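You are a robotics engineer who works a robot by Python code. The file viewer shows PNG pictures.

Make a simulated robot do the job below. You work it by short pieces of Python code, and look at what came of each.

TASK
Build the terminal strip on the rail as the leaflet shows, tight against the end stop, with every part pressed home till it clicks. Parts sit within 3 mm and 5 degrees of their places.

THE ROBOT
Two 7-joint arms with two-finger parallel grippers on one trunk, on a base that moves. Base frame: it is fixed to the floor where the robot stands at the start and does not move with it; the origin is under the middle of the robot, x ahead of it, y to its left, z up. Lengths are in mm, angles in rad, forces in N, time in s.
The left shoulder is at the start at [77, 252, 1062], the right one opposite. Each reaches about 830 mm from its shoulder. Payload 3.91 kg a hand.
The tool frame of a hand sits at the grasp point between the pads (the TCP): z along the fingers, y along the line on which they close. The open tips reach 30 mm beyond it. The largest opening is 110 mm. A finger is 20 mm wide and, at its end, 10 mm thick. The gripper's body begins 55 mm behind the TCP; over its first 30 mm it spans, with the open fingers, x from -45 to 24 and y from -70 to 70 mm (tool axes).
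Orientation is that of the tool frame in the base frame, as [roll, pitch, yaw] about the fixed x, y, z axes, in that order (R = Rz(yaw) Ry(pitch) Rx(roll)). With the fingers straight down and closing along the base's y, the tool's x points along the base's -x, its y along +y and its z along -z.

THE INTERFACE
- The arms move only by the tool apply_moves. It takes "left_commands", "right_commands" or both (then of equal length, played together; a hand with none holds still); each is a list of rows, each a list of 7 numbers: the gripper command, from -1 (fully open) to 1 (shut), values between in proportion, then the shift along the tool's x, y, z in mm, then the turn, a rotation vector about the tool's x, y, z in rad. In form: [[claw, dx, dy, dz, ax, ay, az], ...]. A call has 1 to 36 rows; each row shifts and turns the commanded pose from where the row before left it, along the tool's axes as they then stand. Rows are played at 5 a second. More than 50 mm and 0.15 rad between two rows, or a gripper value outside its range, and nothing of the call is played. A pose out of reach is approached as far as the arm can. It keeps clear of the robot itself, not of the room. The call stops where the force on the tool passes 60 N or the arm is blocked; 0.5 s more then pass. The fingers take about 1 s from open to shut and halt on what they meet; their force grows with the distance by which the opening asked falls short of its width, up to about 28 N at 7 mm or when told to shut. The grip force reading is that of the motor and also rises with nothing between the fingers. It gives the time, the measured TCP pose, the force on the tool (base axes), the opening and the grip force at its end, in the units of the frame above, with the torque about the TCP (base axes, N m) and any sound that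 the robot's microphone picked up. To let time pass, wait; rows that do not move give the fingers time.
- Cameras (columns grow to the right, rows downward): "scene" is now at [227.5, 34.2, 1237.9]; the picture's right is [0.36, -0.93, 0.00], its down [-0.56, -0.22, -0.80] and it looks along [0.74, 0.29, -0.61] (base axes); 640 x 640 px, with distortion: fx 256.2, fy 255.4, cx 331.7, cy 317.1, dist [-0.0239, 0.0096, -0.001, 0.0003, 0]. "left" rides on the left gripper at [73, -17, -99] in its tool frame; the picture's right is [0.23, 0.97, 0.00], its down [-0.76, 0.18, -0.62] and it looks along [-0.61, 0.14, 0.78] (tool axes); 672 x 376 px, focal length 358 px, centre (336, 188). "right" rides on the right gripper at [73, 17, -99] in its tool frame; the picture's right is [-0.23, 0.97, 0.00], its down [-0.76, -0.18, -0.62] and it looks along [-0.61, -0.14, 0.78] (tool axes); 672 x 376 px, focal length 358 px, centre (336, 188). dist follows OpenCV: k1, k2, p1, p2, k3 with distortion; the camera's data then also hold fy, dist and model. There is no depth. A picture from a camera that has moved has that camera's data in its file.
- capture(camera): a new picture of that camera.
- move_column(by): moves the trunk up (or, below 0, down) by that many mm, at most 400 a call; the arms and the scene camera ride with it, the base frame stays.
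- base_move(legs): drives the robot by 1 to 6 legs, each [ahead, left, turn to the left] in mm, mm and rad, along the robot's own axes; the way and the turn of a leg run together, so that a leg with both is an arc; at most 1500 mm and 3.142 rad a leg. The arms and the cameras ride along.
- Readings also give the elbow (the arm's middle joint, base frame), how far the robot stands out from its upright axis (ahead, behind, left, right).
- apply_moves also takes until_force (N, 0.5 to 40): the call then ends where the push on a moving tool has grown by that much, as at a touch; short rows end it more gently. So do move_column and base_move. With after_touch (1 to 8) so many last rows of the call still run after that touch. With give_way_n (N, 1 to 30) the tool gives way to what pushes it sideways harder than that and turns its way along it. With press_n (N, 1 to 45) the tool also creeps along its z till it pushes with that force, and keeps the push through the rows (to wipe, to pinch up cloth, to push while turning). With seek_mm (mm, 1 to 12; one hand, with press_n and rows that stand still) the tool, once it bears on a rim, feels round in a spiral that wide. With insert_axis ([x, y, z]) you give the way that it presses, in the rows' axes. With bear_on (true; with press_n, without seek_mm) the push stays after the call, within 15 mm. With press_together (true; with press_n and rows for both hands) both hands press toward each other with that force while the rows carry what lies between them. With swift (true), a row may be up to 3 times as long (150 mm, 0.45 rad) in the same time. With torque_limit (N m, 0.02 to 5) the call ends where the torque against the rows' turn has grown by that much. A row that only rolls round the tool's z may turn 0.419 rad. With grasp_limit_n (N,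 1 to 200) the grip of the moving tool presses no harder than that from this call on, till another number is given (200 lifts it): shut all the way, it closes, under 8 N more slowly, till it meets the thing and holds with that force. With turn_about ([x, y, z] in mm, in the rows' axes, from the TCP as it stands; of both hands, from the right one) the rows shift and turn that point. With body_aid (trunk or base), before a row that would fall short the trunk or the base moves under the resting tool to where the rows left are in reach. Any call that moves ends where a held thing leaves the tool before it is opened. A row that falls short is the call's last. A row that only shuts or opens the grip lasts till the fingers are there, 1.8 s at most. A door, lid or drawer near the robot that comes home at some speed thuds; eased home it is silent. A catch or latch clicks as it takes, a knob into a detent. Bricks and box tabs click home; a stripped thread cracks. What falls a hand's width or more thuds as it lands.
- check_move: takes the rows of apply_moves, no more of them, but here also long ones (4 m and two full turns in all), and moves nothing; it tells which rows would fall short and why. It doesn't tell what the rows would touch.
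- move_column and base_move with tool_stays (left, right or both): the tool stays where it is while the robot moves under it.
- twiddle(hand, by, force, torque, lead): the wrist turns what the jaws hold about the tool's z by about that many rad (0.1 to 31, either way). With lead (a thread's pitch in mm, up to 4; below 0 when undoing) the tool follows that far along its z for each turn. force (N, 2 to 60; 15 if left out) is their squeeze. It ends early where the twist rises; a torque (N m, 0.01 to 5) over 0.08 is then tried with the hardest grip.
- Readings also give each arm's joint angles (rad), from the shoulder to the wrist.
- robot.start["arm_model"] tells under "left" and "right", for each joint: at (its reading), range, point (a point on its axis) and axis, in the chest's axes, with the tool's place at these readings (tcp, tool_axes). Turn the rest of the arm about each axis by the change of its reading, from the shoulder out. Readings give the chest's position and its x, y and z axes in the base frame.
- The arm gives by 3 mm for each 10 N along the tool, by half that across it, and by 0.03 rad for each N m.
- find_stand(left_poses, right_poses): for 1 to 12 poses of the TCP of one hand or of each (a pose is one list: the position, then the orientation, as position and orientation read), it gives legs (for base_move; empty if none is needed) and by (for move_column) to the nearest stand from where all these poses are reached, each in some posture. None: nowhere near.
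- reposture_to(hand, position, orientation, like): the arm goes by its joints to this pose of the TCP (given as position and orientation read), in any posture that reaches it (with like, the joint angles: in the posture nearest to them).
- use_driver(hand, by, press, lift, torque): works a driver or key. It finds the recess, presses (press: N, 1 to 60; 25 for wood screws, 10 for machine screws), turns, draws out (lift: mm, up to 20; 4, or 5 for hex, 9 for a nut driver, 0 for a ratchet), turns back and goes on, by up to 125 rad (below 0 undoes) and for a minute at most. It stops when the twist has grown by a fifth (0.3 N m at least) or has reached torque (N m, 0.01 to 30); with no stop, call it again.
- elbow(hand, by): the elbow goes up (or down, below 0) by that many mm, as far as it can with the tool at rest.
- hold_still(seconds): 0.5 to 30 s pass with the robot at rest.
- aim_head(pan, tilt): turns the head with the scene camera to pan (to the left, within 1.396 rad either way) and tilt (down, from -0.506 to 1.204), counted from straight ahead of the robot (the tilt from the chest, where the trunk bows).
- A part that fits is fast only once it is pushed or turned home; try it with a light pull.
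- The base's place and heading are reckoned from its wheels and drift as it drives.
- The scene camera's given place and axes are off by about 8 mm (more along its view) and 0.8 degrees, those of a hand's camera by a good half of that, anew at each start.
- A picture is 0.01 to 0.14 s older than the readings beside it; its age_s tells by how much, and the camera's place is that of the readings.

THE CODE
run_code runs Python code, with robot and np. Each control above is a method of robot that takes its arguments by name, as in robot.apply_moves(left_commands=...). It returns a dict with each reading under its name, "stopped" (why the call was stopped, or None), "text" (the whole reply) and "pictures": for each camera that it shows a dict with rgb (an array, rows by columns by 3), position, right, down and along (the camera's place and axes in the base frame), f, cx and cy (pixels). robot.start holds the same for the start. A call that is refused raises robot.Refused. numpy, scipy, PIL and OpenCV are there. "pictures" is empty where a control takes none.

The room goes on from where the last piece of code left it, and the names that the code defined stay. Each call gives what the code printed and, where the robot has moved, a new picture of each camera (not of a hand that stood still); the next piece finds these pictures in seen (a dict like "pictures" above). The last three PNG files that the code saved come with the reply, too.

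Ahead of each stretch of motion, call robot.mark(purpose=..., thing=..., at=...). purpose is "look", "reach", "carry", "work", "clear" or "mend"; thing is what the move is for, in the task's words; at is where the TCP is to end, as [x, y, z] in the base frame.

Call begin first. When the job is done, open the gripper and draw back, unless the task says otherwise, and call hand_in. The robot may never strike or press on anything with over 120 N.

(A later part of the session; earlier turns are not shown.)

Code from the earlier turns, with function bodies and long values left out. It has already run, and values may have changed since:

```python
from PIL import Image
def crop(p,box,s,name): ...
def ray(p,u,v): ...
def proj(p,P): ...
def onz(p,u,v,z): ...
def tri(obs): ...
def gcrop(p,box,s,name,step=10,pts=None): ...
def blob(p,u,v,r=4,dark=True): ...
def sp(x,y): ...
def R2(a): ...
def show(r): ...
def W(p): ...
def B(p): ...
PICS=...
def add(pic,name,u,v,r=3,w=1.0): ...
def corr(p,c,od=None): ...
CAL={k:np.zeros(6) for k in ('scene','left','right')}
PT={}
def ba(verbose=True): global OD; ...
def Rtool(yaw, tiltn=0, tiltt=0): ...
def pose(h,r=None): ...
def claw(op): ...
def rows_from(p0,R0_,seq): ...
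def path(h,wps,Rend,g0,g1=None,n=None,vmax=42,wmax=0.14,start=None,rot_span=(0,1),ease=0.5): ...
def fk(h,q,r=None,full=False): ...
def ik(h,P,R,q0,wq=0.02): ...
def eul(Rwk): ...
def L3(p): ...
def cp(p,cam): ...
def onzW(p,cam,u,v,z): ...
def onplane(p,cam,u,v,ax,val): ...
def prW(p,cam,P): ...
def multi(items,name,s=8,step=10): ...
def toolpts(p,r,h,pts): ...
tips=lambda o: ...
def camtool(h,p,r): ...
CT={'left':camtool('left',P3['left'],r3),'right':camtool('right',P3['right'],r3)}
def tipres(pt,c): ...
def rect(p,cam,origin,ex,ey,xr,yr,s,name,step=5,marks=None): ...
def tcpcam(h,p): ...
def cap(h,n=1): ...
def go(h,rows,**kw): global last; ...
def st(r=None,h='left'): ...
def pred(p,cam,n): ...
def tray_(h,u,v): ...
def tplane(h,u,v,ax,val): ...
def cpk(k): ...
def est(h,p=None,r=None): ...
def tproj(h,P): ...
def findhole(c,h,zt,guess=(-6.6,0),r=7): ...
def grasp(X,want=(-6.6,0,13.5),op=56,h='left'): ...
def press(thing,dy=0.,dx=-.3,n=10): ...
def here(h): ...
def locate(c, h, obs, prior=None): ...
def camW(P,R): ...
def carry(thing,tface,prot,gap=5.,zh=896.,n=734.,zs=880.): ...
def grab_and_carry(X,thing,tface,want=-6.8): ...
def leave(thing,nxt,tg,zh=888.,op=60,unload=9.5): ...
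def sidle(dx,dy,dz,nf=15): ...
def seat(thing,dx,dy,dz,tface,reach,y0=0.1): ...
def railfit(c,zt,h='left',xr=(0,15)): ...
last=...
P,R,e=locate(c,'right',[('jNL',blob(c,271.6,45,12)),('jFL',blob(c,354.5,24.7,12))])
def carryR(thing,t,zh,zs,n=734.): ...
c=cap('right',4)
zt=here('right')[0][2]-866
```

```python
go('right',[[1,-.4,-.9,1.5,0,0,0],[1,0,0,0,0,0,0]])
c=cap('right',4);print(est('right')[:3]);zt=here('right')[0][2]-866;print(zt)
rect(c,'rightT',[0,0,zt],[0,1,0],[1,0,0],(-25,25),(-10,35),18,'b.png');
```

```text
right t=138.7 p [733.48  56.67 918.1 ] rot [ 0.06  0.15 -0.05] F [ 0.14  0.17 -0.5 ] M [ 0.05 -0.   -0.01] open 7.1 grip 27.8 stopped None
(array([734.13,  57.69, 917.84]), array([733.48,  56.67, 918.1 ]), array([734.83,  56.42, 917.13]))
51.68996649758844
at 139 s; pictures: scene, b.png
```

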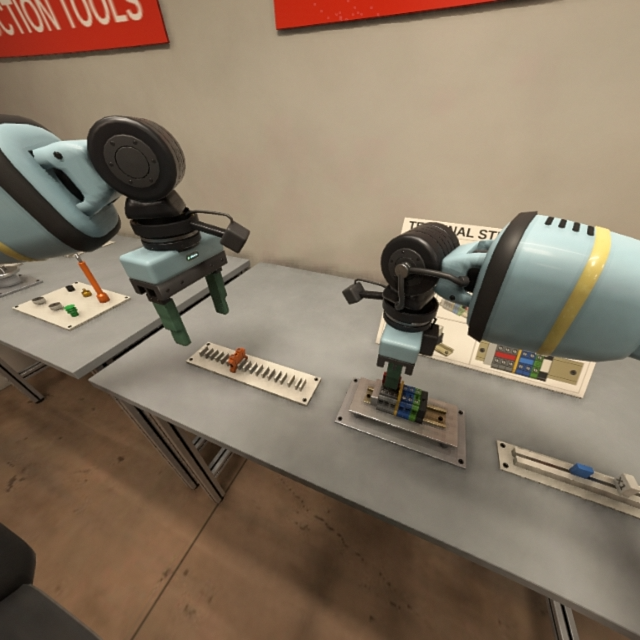

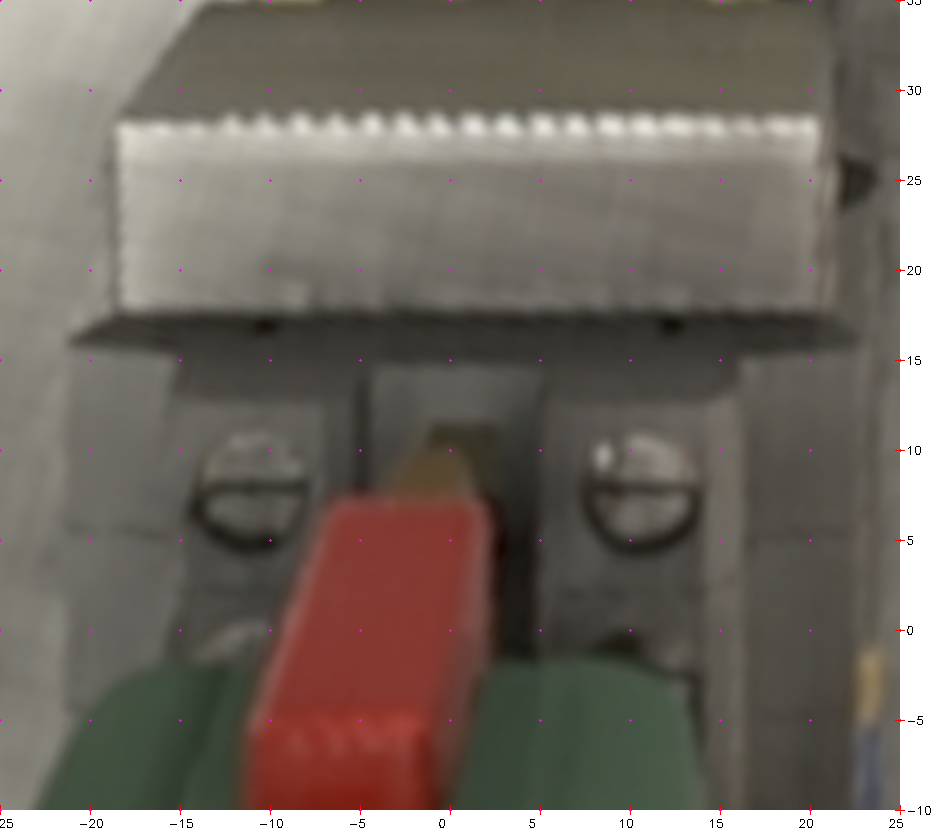

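```python
robot.mark(purpose="work",thing="red jumper",at=L3(B([734.3,57,903.5])))
go('right',[[1,0,.35,1,0,0,0]]+[[1,0,0,1.3,0,0,0]]*13,until_force=5.)
c=cap('right',3);print(est('right')[:3]);zt=here('right')[0][2]-866;print(zt)
rect(c,'rightT',[0,0,zt],[0,1,0],[1,0,0],(-25,25),(-10,35),18,'b.png');
```

```text
right t=142.3 p [734.37  55.64 901.7 ] rot [ 0.06  0.15 -0.05] F [-2.32 -2.84  0.4 ] M [-0.   -0.06 -0.01] open 7.1 grip 27.9 stopped stopped in row 14 (right hand): the force on the tool changed by as much as was asked; the commanded pose now lies on the row's line, as far along as the tool got
    ['heard: snap', "stopped in row 14 (right hand): the force on the tool changed by as much as was asked; the commanded pose now lies on the row's line, as far along as the tool got"]
(array([736.09,  56.76, 902.03]), array([734.37,  55.64, 901.7 ]), array([735.28,  55.73, 901.59]))
35.773550876252216
at 142 s; pictures: scene, right, b.png
```

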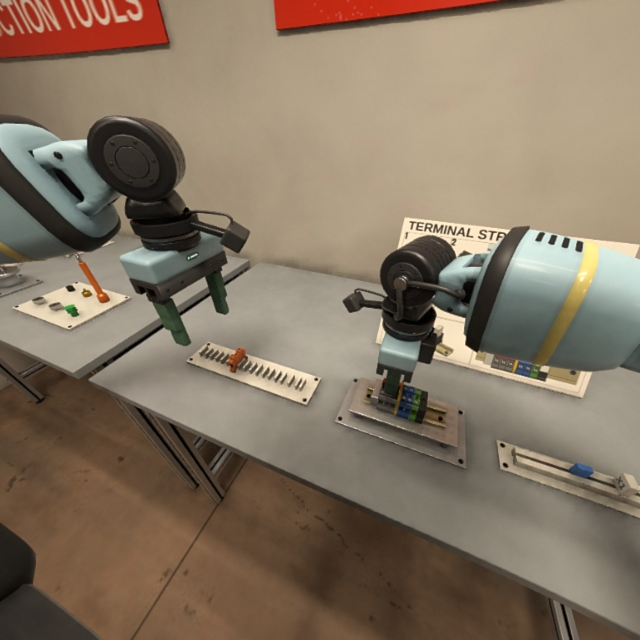

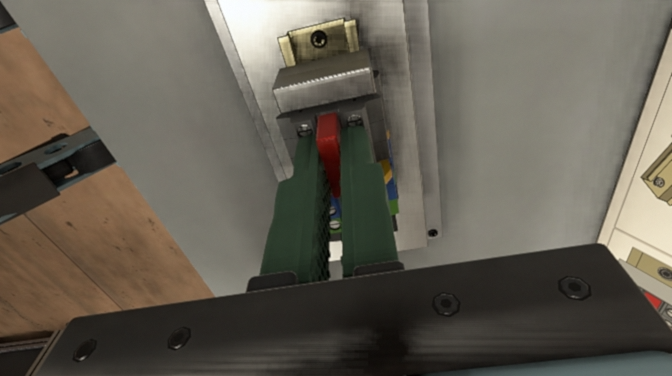

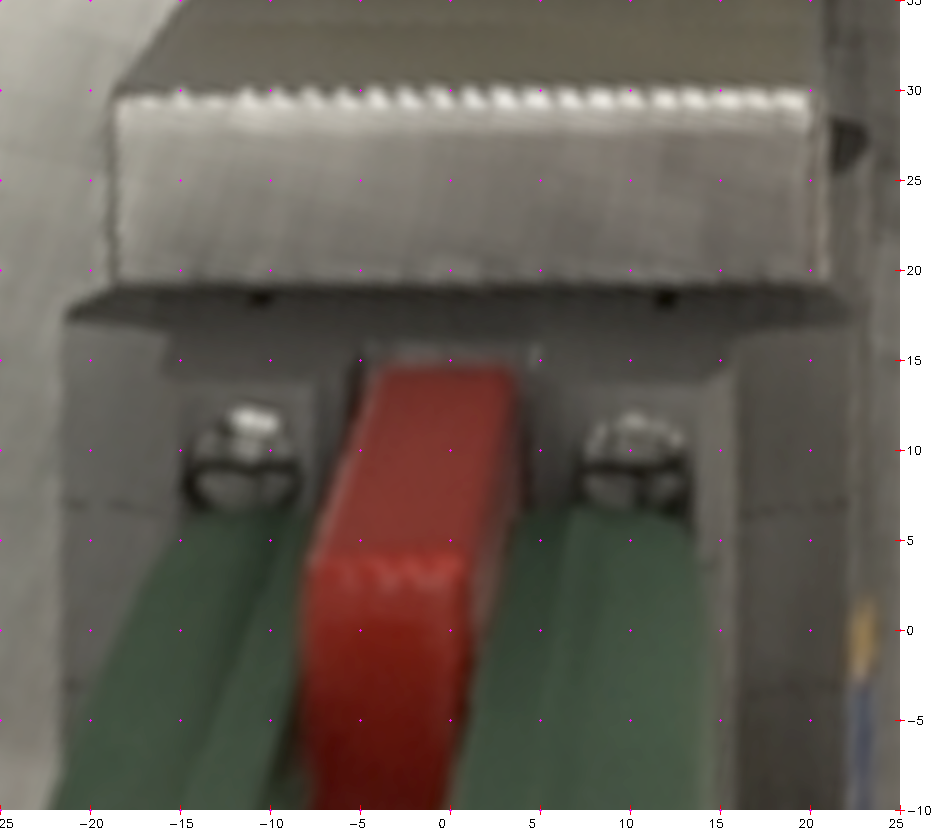

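```python
def leaveR(thing,nxt,tg,zh,op=30,op0=18,unload=0.):
    p=here('right')[0];g=claw(op0)
    robot.mark(purpose="clear",thing=thing,at=L3(B([p[0],p[1],935])))
    go('right',([[1,0,0,-unload,0,0,0]] if unload else [])+[[g,0,0,0,0,0,0]])
    if 'pop' in last['text']: print('POP');return False
    cur=here('right');p=cur[0]
    robot.mark(purpose="reach",thing=nxt,at=L3(B(tg)))
    rows=path('right',[[p[0],p[1],928],[p[0],p[1]-25,944],[729,(p[1]+tg[1])/2,935],[tg[0],tg[1]+25,zh+14],[tg[0],tg[1],zh]],cur[1],g,claw(op),start=cur,vmax=45,ease=.8)
    print(len(rows));go('right',rows);print(est('right')[:3]);return True
if leaveR("red jumper","blue jumper",np.array([723.2,-233.1-3,854]),884,op=34):
    c=cap('right',3);zt=here('right')[0][2]-836;print(zt)
    rect(c,'rightT',[0,0,zt],[0,1,0],[1,0,0],(-25,25),(-70,30),9,'b.png');gcrop(c,(290,70,420,250),5,'a.png',10)
```

```text
right t=142.8 p [735.66  55.44 901.6 ] rot [ 0.06  0.15 -0.05] F [-0.1   0.02 -1.  ] M [0.01 0.01 0.01] open 18.0 grip 0.0 stopped None
11
right t=145.4 p [ 722.78 -236.11  882.7 ] rot [0.06 0.15 0.01] F [-0.27  0.17  0.1 ] M [ 0.01  0.02 -0.01] open 33.6 grip 0.2 stopped None
(array([ 722.36, -236.27,  884.47]), array([ 722.78, -236.11,  882.7 ]), array([ 720.71, -235.73,  883.44]))
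47.53853208785313
at 145 s; pictures: scene, right, b.png, a.png
```

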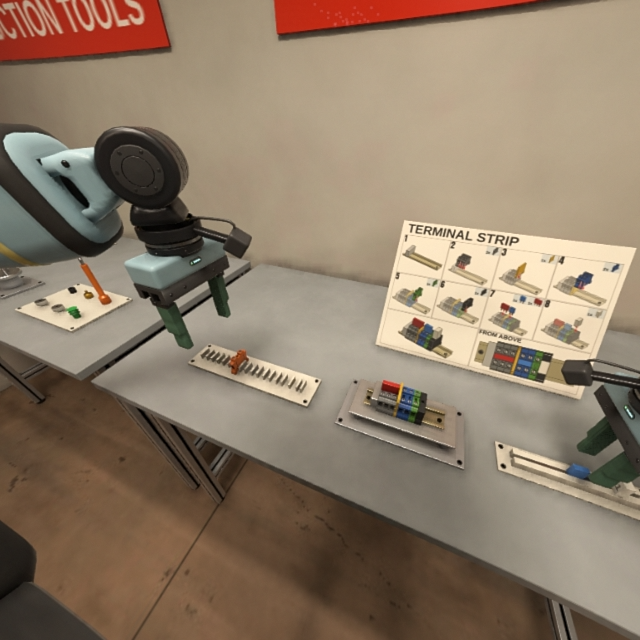

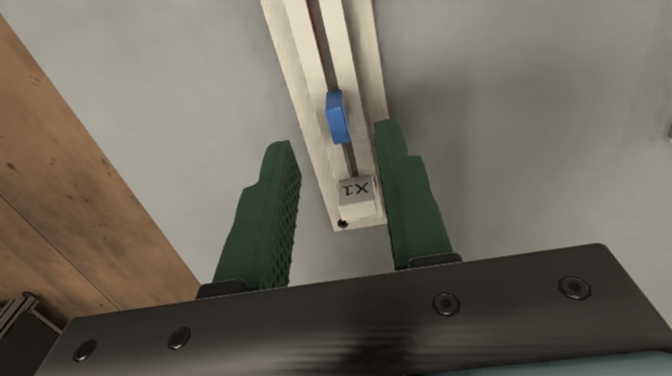

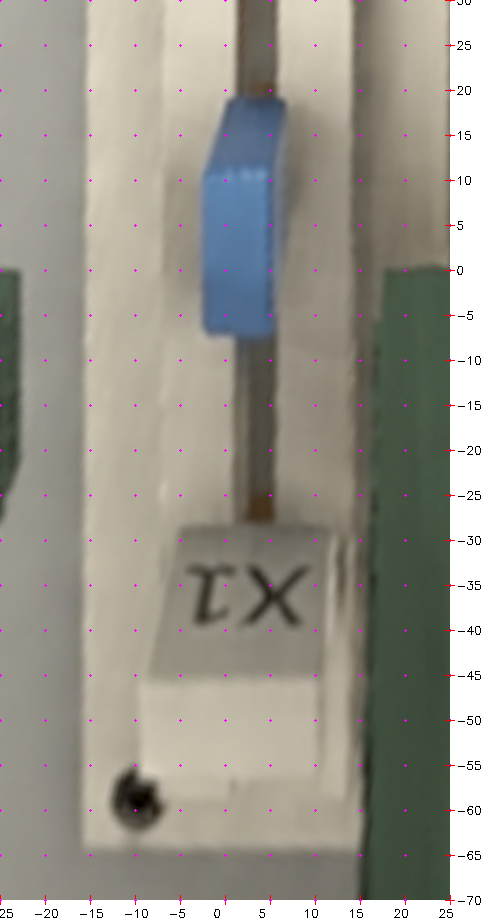

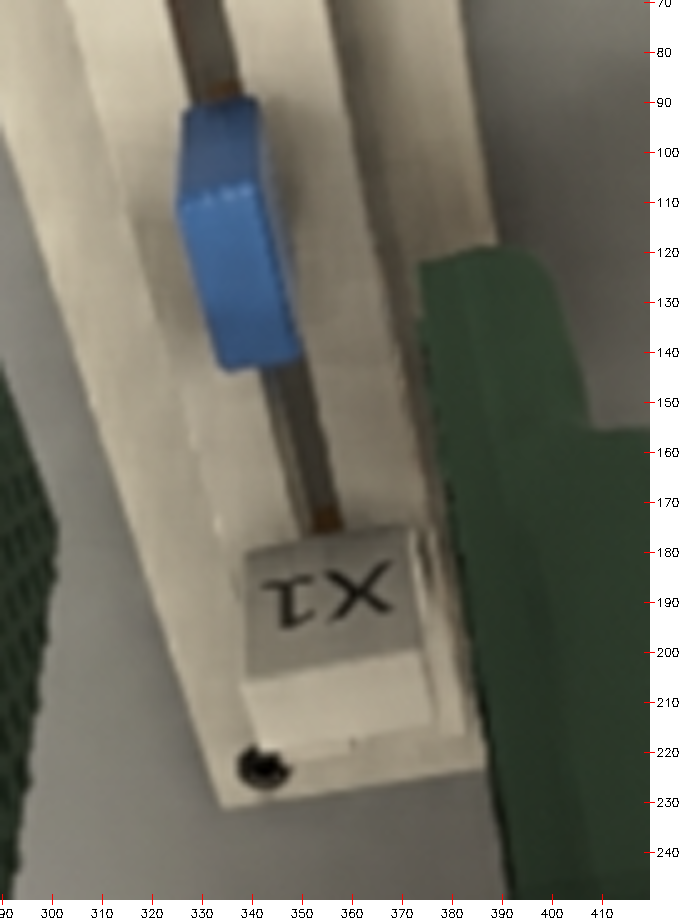

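```python
grasp([1.85,1.1,47.5],want=(3,0,19),op=24,h='right')
c=cap('right',3);print(est('right')[:3]);zt=here('right')[0][2]-836;print(zt)
rect(c,'rightT',[0,0,zt],[0,1,0],[1,0,0],(-20,20),(-15,30),14,'c.png');
if 6<last['right_opening']<8.5:
    carryR("blue jumper",26.3-3.0,927,903.5,n=734.6)
    c=cap('right',3);zt=here('right')[0][2]-866;print(zt)
    gcrop(c,(270,30,410,190),6,'a.png',10)
    rect(c,'rightT',[0,0,zt],[0,1,0],[1,0,0],(-30,30),(-25,45),13,'b.png');
```

```text
right t=146.9 p [ 722.52 -236.77  856.4 ] rot [ 0.06  0.15 -0.05] F [-0.51  0.02  0.7 ] M [-0.   -0.01  0.04] open 6.6 grip 27.6 stopped None
(array([ 722.66, -237.1 ,  856.06]), array([ 722.52, -236.77,  856.4 ]), array([ 722.27, -237.07,  855.53]))
19.99486958426803
12 every row is in reach
right t=149.7 p [735.7   22.55 926.9 ] rot [ 0.06  0.15 -0.05] F [ 0.53  0.49 -0.2 ] M [ 0.03 -0.01 -0.03] open 6.6 grip 28.0 stopped None
(array([736.08,  23.85, 927.07]), array([735.7 ,  22.55, 926.9 ]), array([736.91,  22.88, 926.92])) [2.334, 0.162, -1.682, 1.398, -1.36, 1.529, -0.347]
60.96208929470731
at 150 s; pictures: scene, right, c.png, a.png, b.png
```

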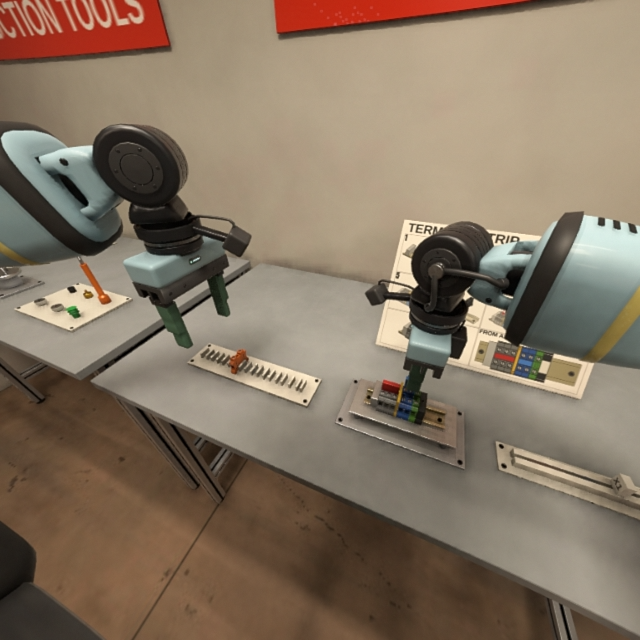

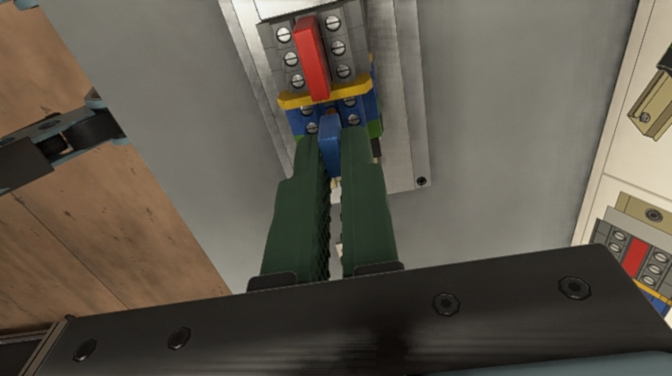

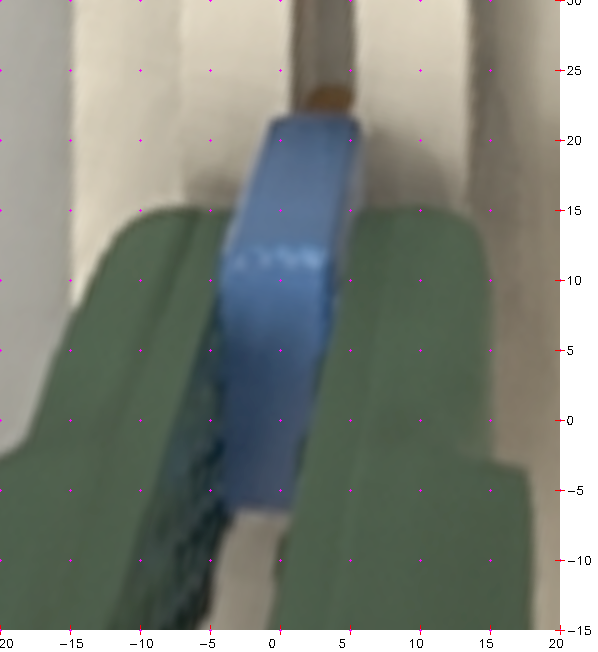

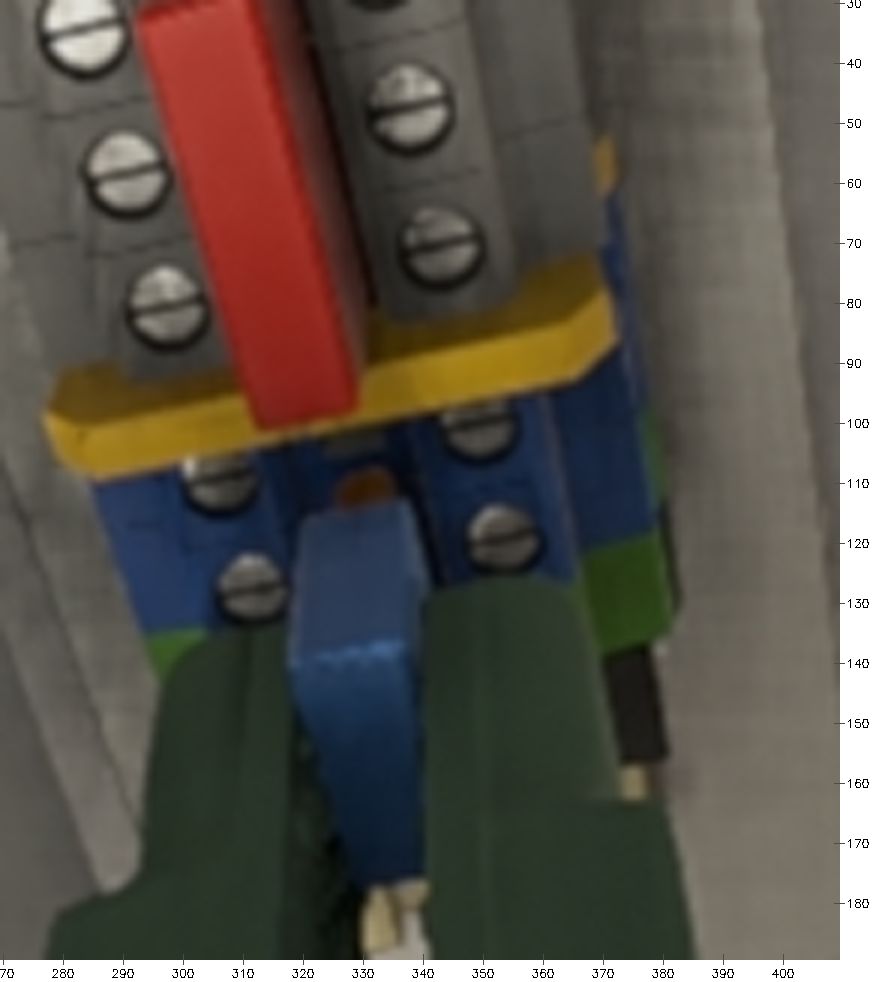

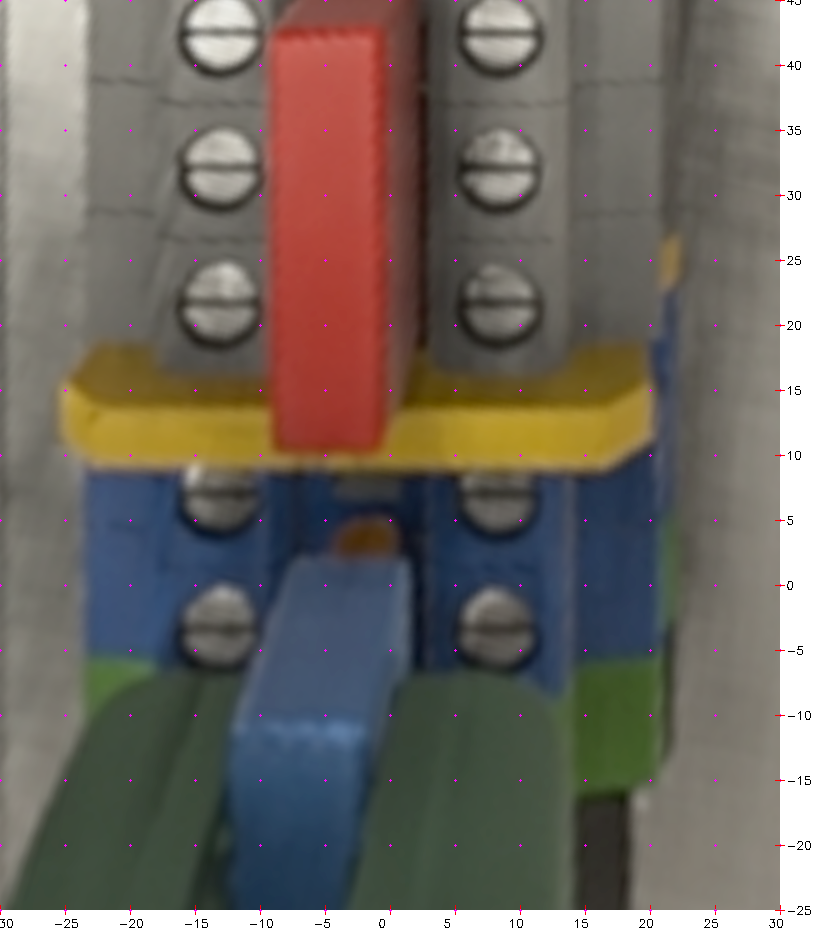

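```python
go('right',[[1,-.35,-.8,3,0,0,0],[1,-.2,-.5,2.8,0,0,0],[1,0,0,0,0,0,0]])
c=cap('right',4);print(est('right')[:3]);zt=here('right')[0][2]-866;print(zt)
rect(c,'rightT',[0,0,zt-4],[0,1,0],[1,0,0],(-25,25),(-10,40),18,'b.png');
```

```text
right t=150.4 p [732.61  22.56 920.5 ] rot [ 0.06  0.15 -0.05] F [-0.49  0.11 -0.7 ] M [ 0.01 -0.    0.05] open 6.6 grip 27.8 stopped None
(array([735.28,  23.11, 922.42]), array([732.61,  22.56, 920.5 ]), array([734.06,  23.49, 920.55]))
55.15910335430726
at 150 s; pictures: scene, right, b.png
```

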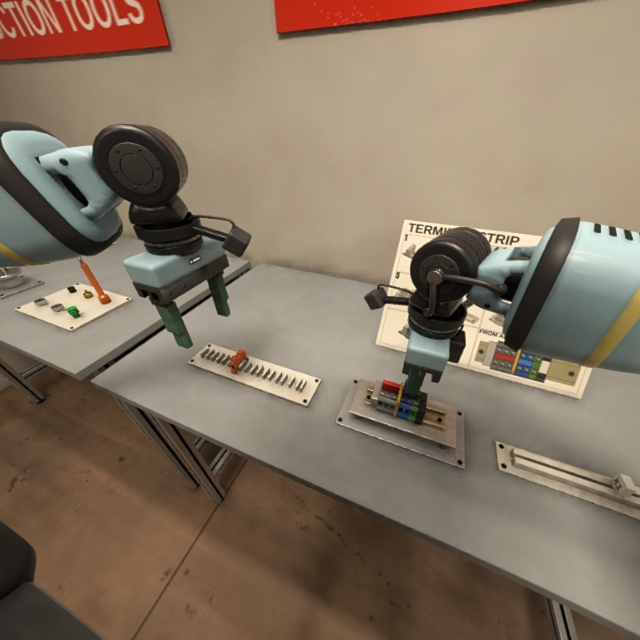

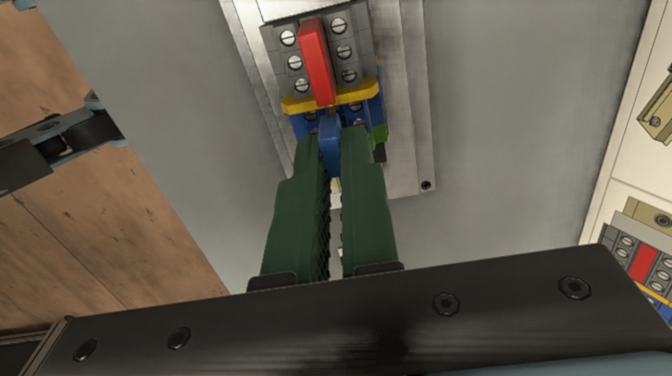

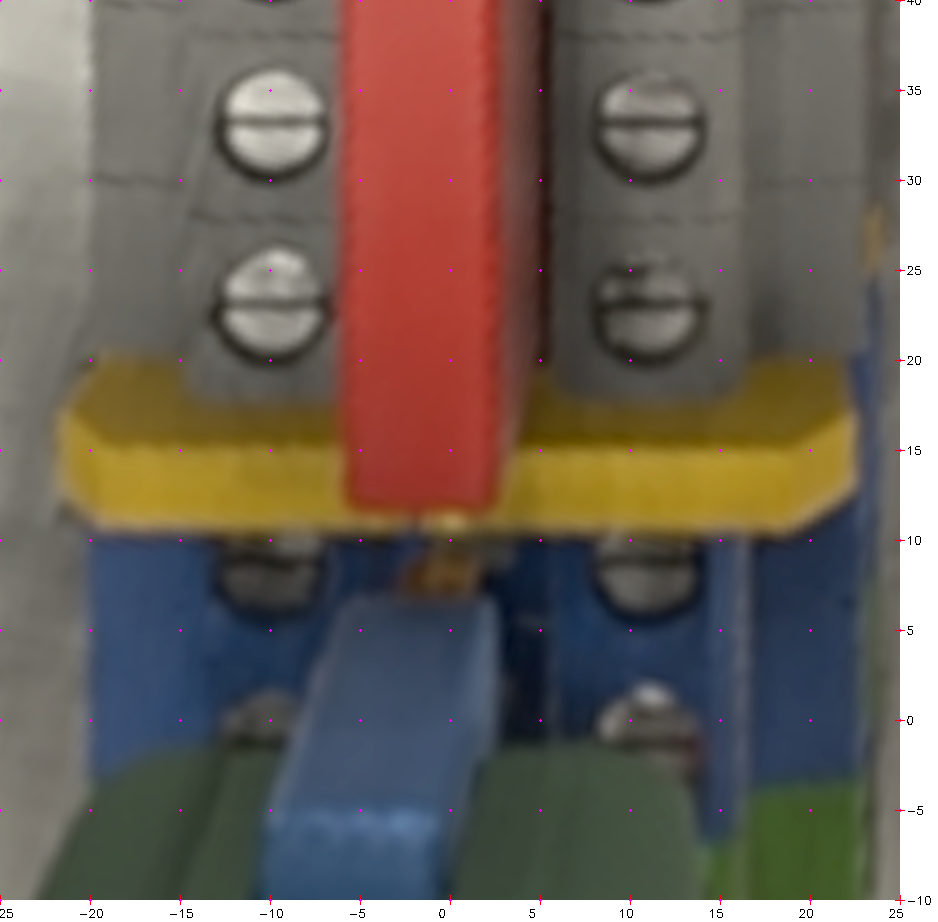

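```python
robot.mark(purpose="work",thing="blue jumper",at=L3(B([734.3,22.7,904.5])))
go('right',[[1,-.3,.2,1,0,0,0]]+[[1,0,0,1.3,0,0,0]]*16,until_force=7.)
c=cap('right',3);print(est('right')[:3]);zt=here('right')[0][2]-866;print(zt)
rect(c,'rightT',[0,0,zt-4],[0,1,0],[1,0,0],(-25,25),(-10,40),18,'b.png');
```

```text
right t=154.4 p [733.6   23.25 903.5 ] rot [0.06 0.15 0.01] F [-0.77 -0.23 -0.2 ] M [-0.   -0.05  0.02] open 6.6 grip 28.0 stopped stopped in row 17 (right hand): the force on the tool changed by as much as was asked; the commanded pose now lies on the row's line, as far along as the tool got
    ['heard: snap', "stopped in row 17 (right hand): the force on the tool changed by as much as was asked; the commanded pose now lies on the row's line, as far along as the tool got"]
(array([735.12,  23.26, 906.62]), array([733.6 ,  23.25, 903.5 ]), array([733.84,  22.31, 905.24]))
39.12148564019219
at 154 s; pictures: scene, right, b.png
```

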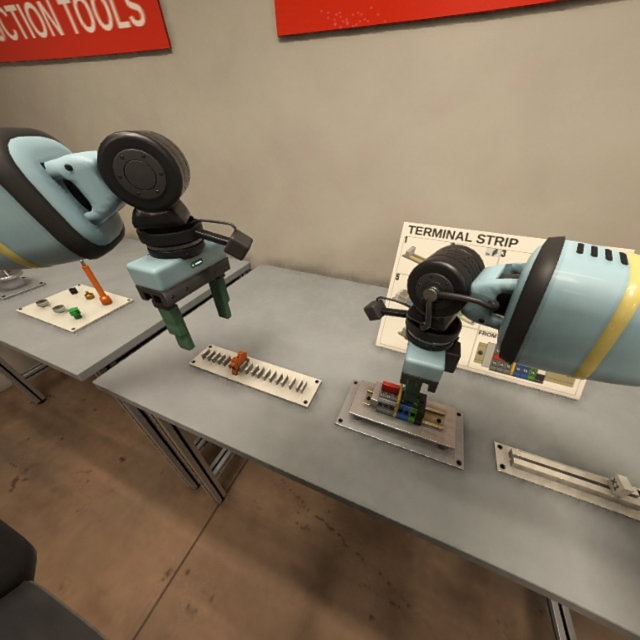

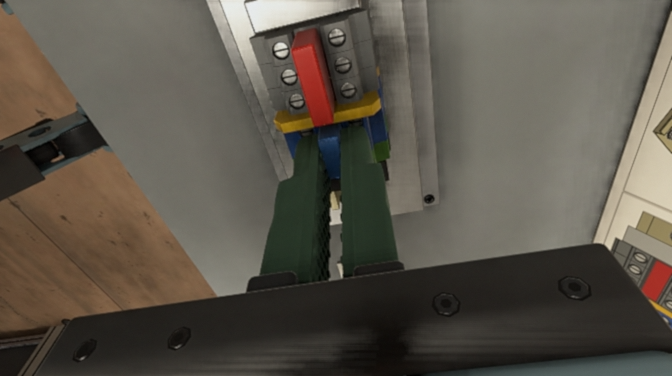

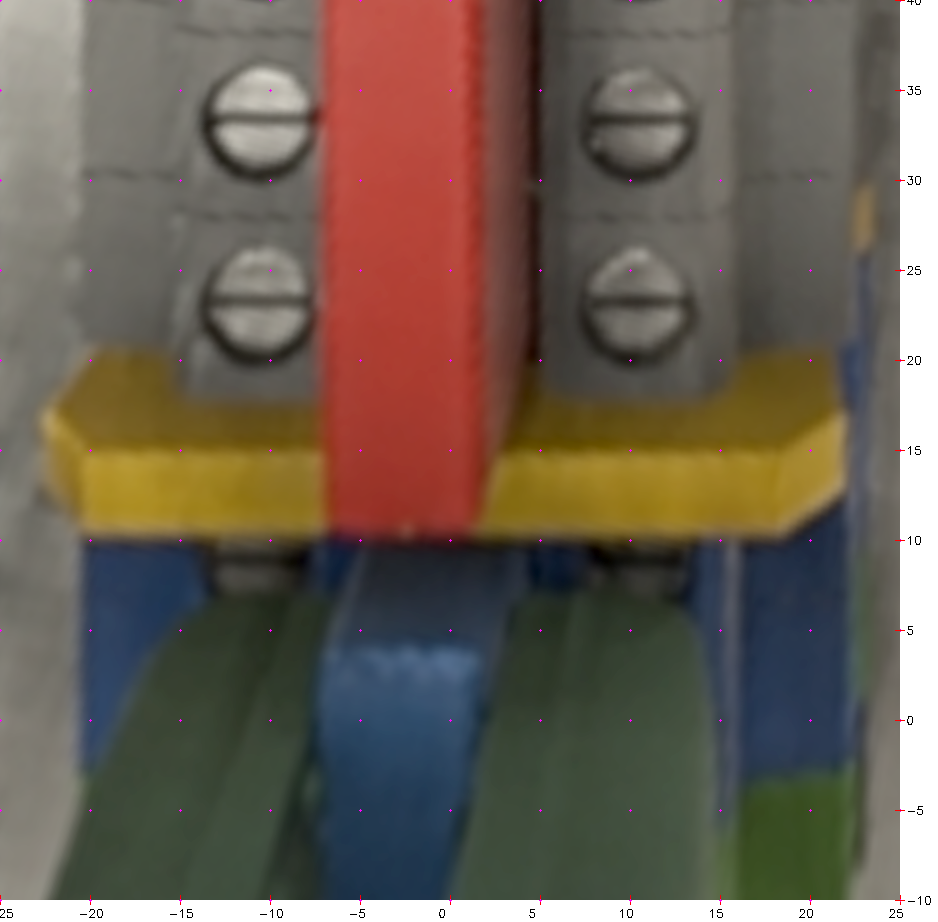

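```python
if leaveR("blue jumper","white marker",np.array([723.2,-284.5,856]),886,op=42):
    c=cap('right',3);p=here('right')[0];zt=p[2]-839;print(zt)
    rect(c,'rightT',[0,0,zt],[0,1,0],[1,0,0],(-25,25),(-40,30),12,'b.png');gcrop(c,(290,60,420,200),6,'a.png',10)
```

```text
right t=155.2 p [733.7   23.23 903.5 ] rot [ 0.06  0.15 -0.05] F [-0.37  0.19  0.5 ] M [ 0.03 -0.03  0.  ] open 17.7 grip 0.0 stopped None
11
right t=157.9 p [ 722.79 -286.05  885.9 ] rot [0.06 0.15 0.01] F [ 1.05 -0.76 -0.9 ] M [-0.01  0.   -0.01] open 41.9 grip 0.0 stopped None
(array([ 724.67, -284.8 ,  886.67]), array([ 722.79, -286.05,  885.9 ]), array([ 722.18, -285.25,  885.99]))
47.18683350093136
at 158 s; pictures: scene, right, b.png, a.png
```

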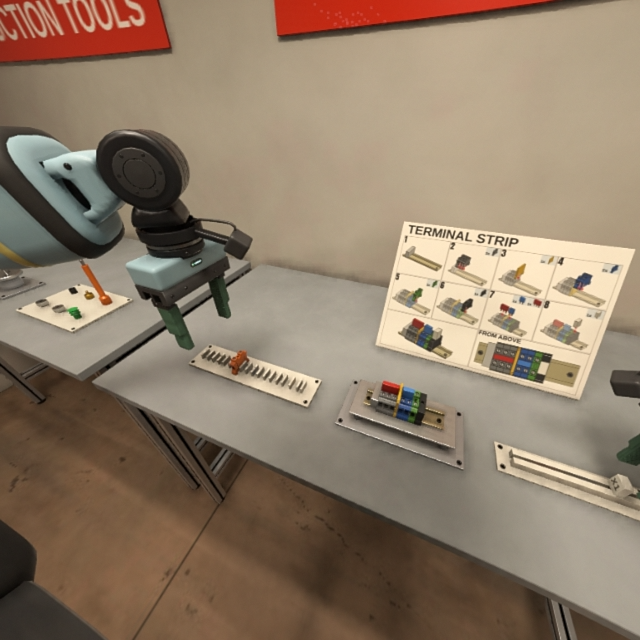

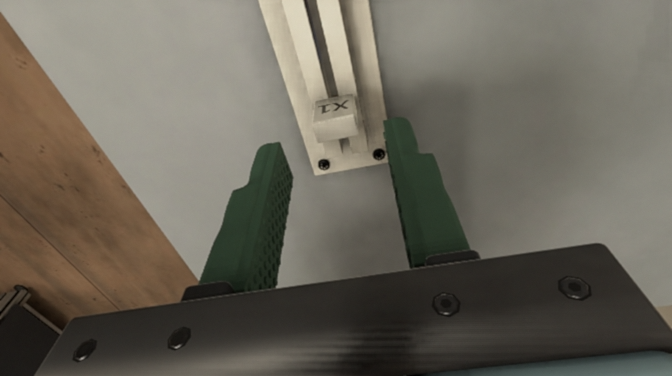

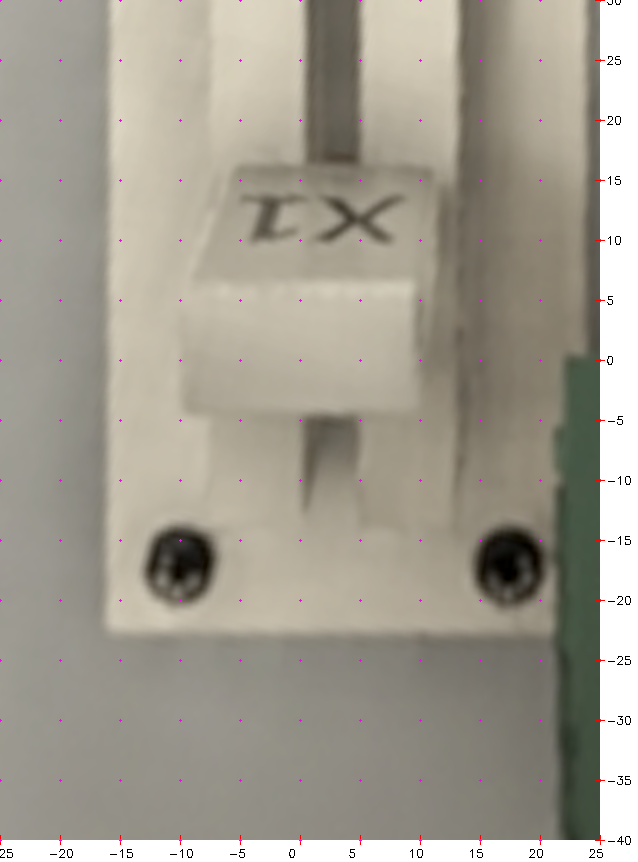

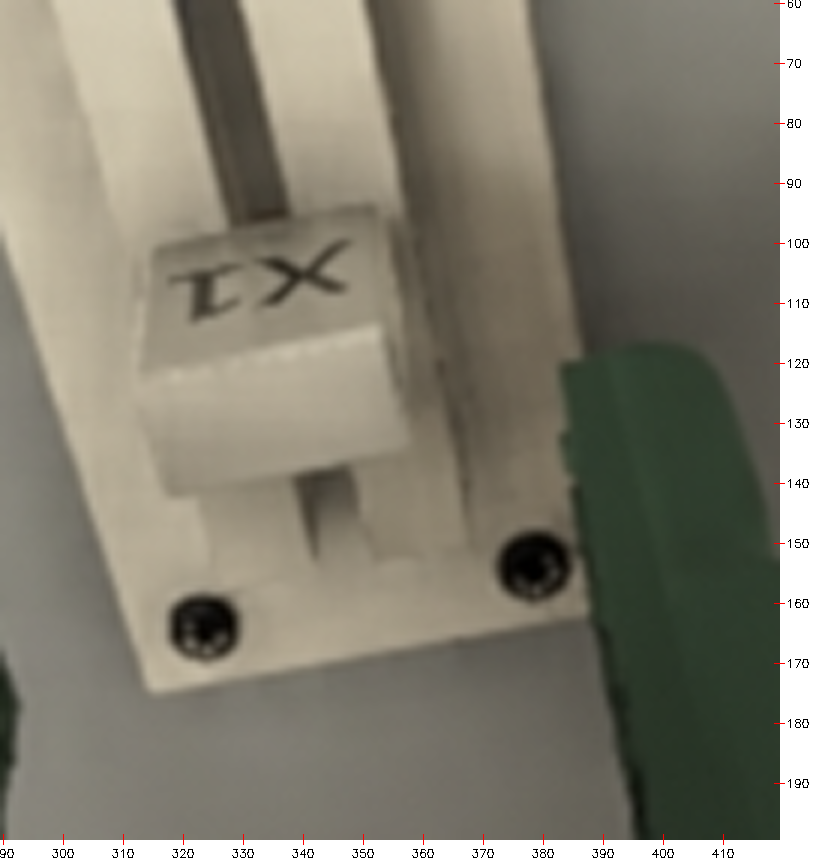

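```python
grasp([1.0,.05,47.2],want=(1,0,17),op=36,h='right')
c=cap('right',3);print(est('right')[:3]);zt=here('right')[0][2]-839;print(zt)
a=rect(c,'rightT',[0,0,zt],[0,1,0],[1,0,0],(-20,20),(-15,30),14,None)
if 16<last['right_opening']<21:
    carryR("white marker",-0.6-1.2,927,905,n=733.2)
    c=cap('right',3);zt=here('right')[0][2]-866;print(zt)
    gcrop(c,(270,30,410,190),6,'a.png',10)
    rect(c,'rightT',[0,0,zt],[0,1,0],[1,0,0],(-30,30),(-25,40),13,'b.png');
    b=rect(c,'rightT',[6.6,0,0],[0,1,0],[0,0,-1],(-20,20),(-55,-10),14,None)
    Image.fromarray(np.hstack([a,b])).save('c.png')
```

```text
right t=159.4 p [ 721.32 -286.63  856.5 ] rot [0.06 0.15 0.01] F [ 0.81 -0.5   0.5 ] M [0. 0. 0.] open 18.7 grip 27.5 stopped None
(array([ 722.94, -284.5 ,  856.48]), array([ 721.32, -286.63,  856.5 ]), array([ 721.89, -285.47,  855.96]))
17.31444104718264
13 every row is in reach
right t=162.4 p [733.71  -0.2  923.8 ] rot [0.06 0.15 0.01] F [ 0.38  0.73 -0.7 ] M [-0.01  0.02  0.03] open 18.7 grip 27.4 stopped None
(array([734.77,   1.68, 925.23]), array([733.71,  -0.2 , 923.8 ]), array([734.1 ,   0.4 , 925.26])) [2.318, 0.227, -1.696, 1.463, -1.374, 1.51, -0.351]
58.76565871478988
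at 162 s; pictures: scene, right, a.png, b.png, c.png
```

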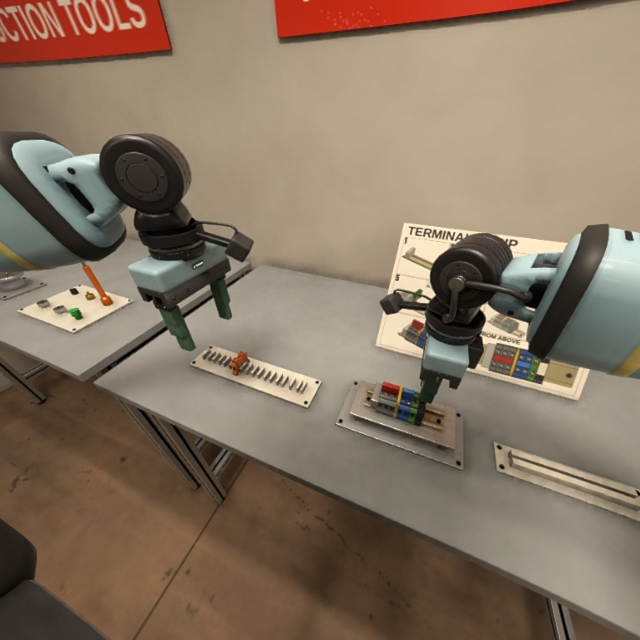

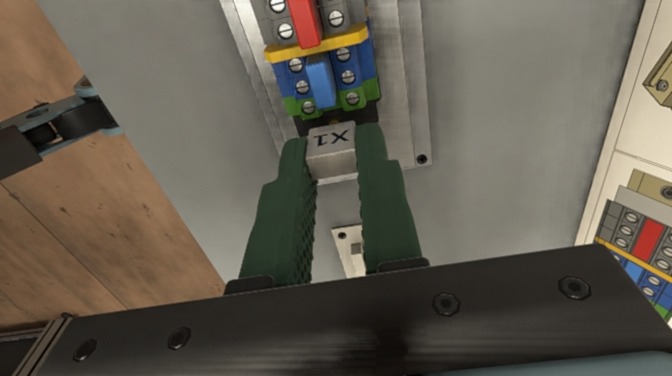

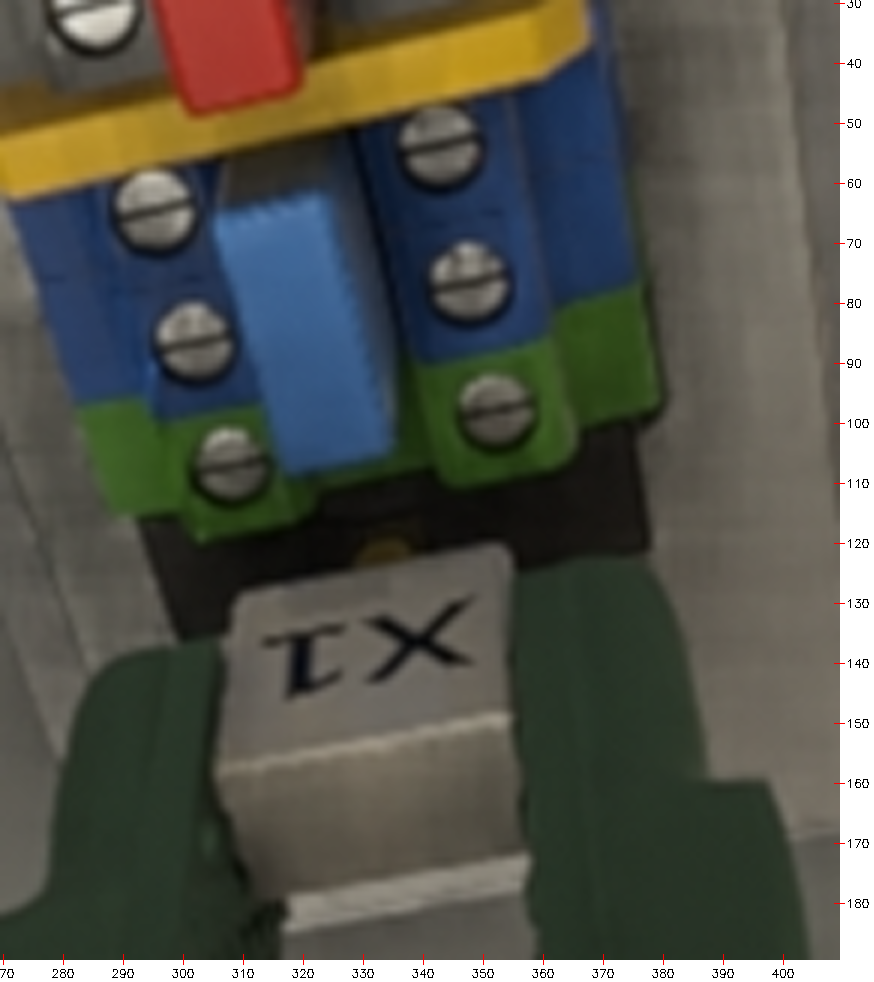

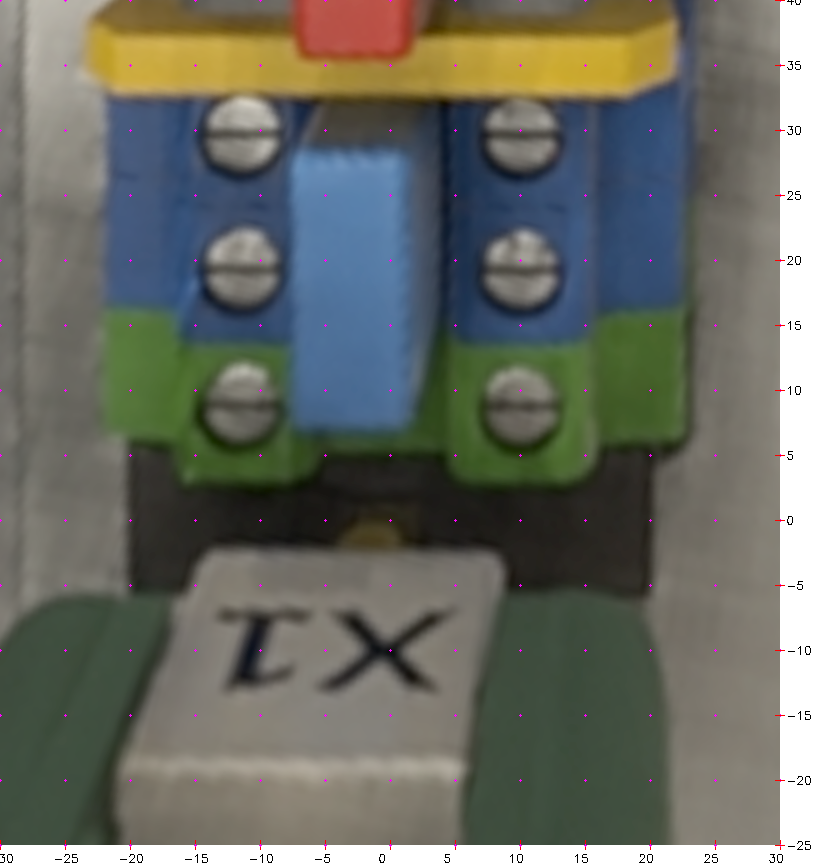

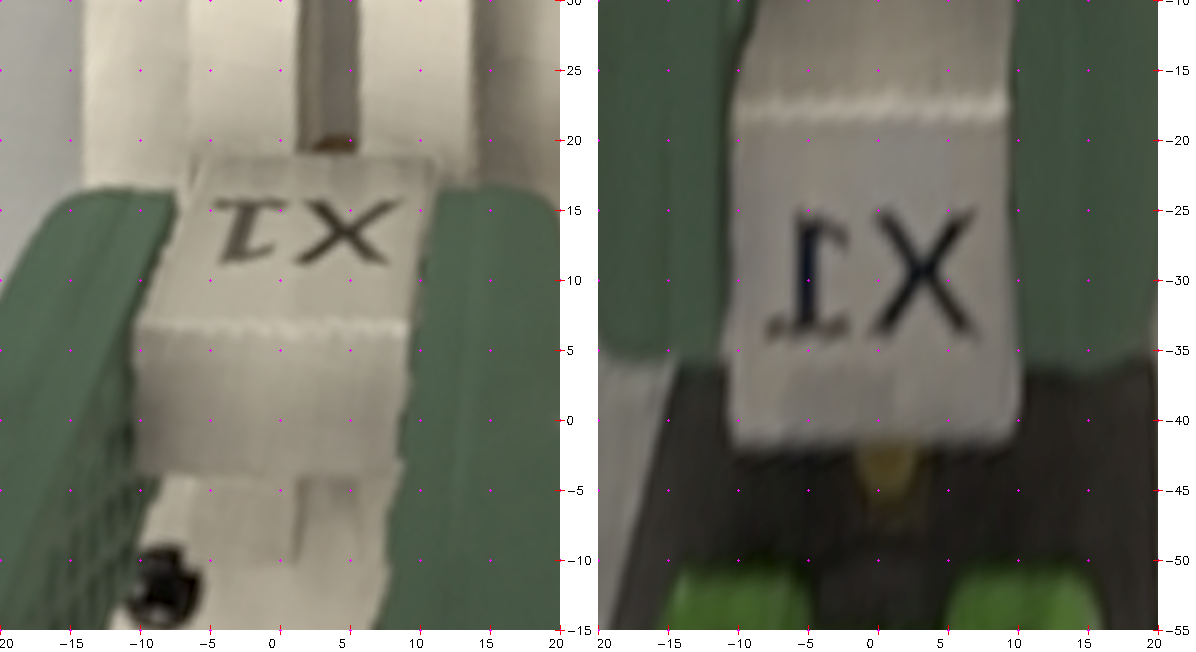

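```python
go('right',[[1,-1.8,0,2,0,0,0],[1,-1.1,0,2,0,0,0],[1,0,0,0,0,0,0]])
c=cap('right',4);print(est('right')[:3]);zt=here('right')[0][2]-866;print(zt)
rect(c,'rightT',[0,0,zt-4],[0,1,0],[1,0,0],(-25,25),(-10,40),18,'b.png');
a=rect(c,'rightT',[0,0,zt],[0,1,0],[1,0,0],(-12,12),(-6,14),30,None)
Image.fromarray(np.clip(a.astype(float)*2.4,0,255).astype(np.uint8)).save('c.png')
```

```text
right t=163.1 p [733.82  -3.21 919.4 ] rot [0.06 0.15 0.01] F [0.7  0.35 0.1 ] M [0.03 0.01 0.  ] open 18.7 grip 27.4 stopped None
(array([733.96,  -2.63, 921.41]), array([733.82,  -3.21, 919.4 ]), array([734.01,  -3.49, 921.41]))
54.74148860439482
at 163 s; pictures: scene, right, b.png, c.png
```

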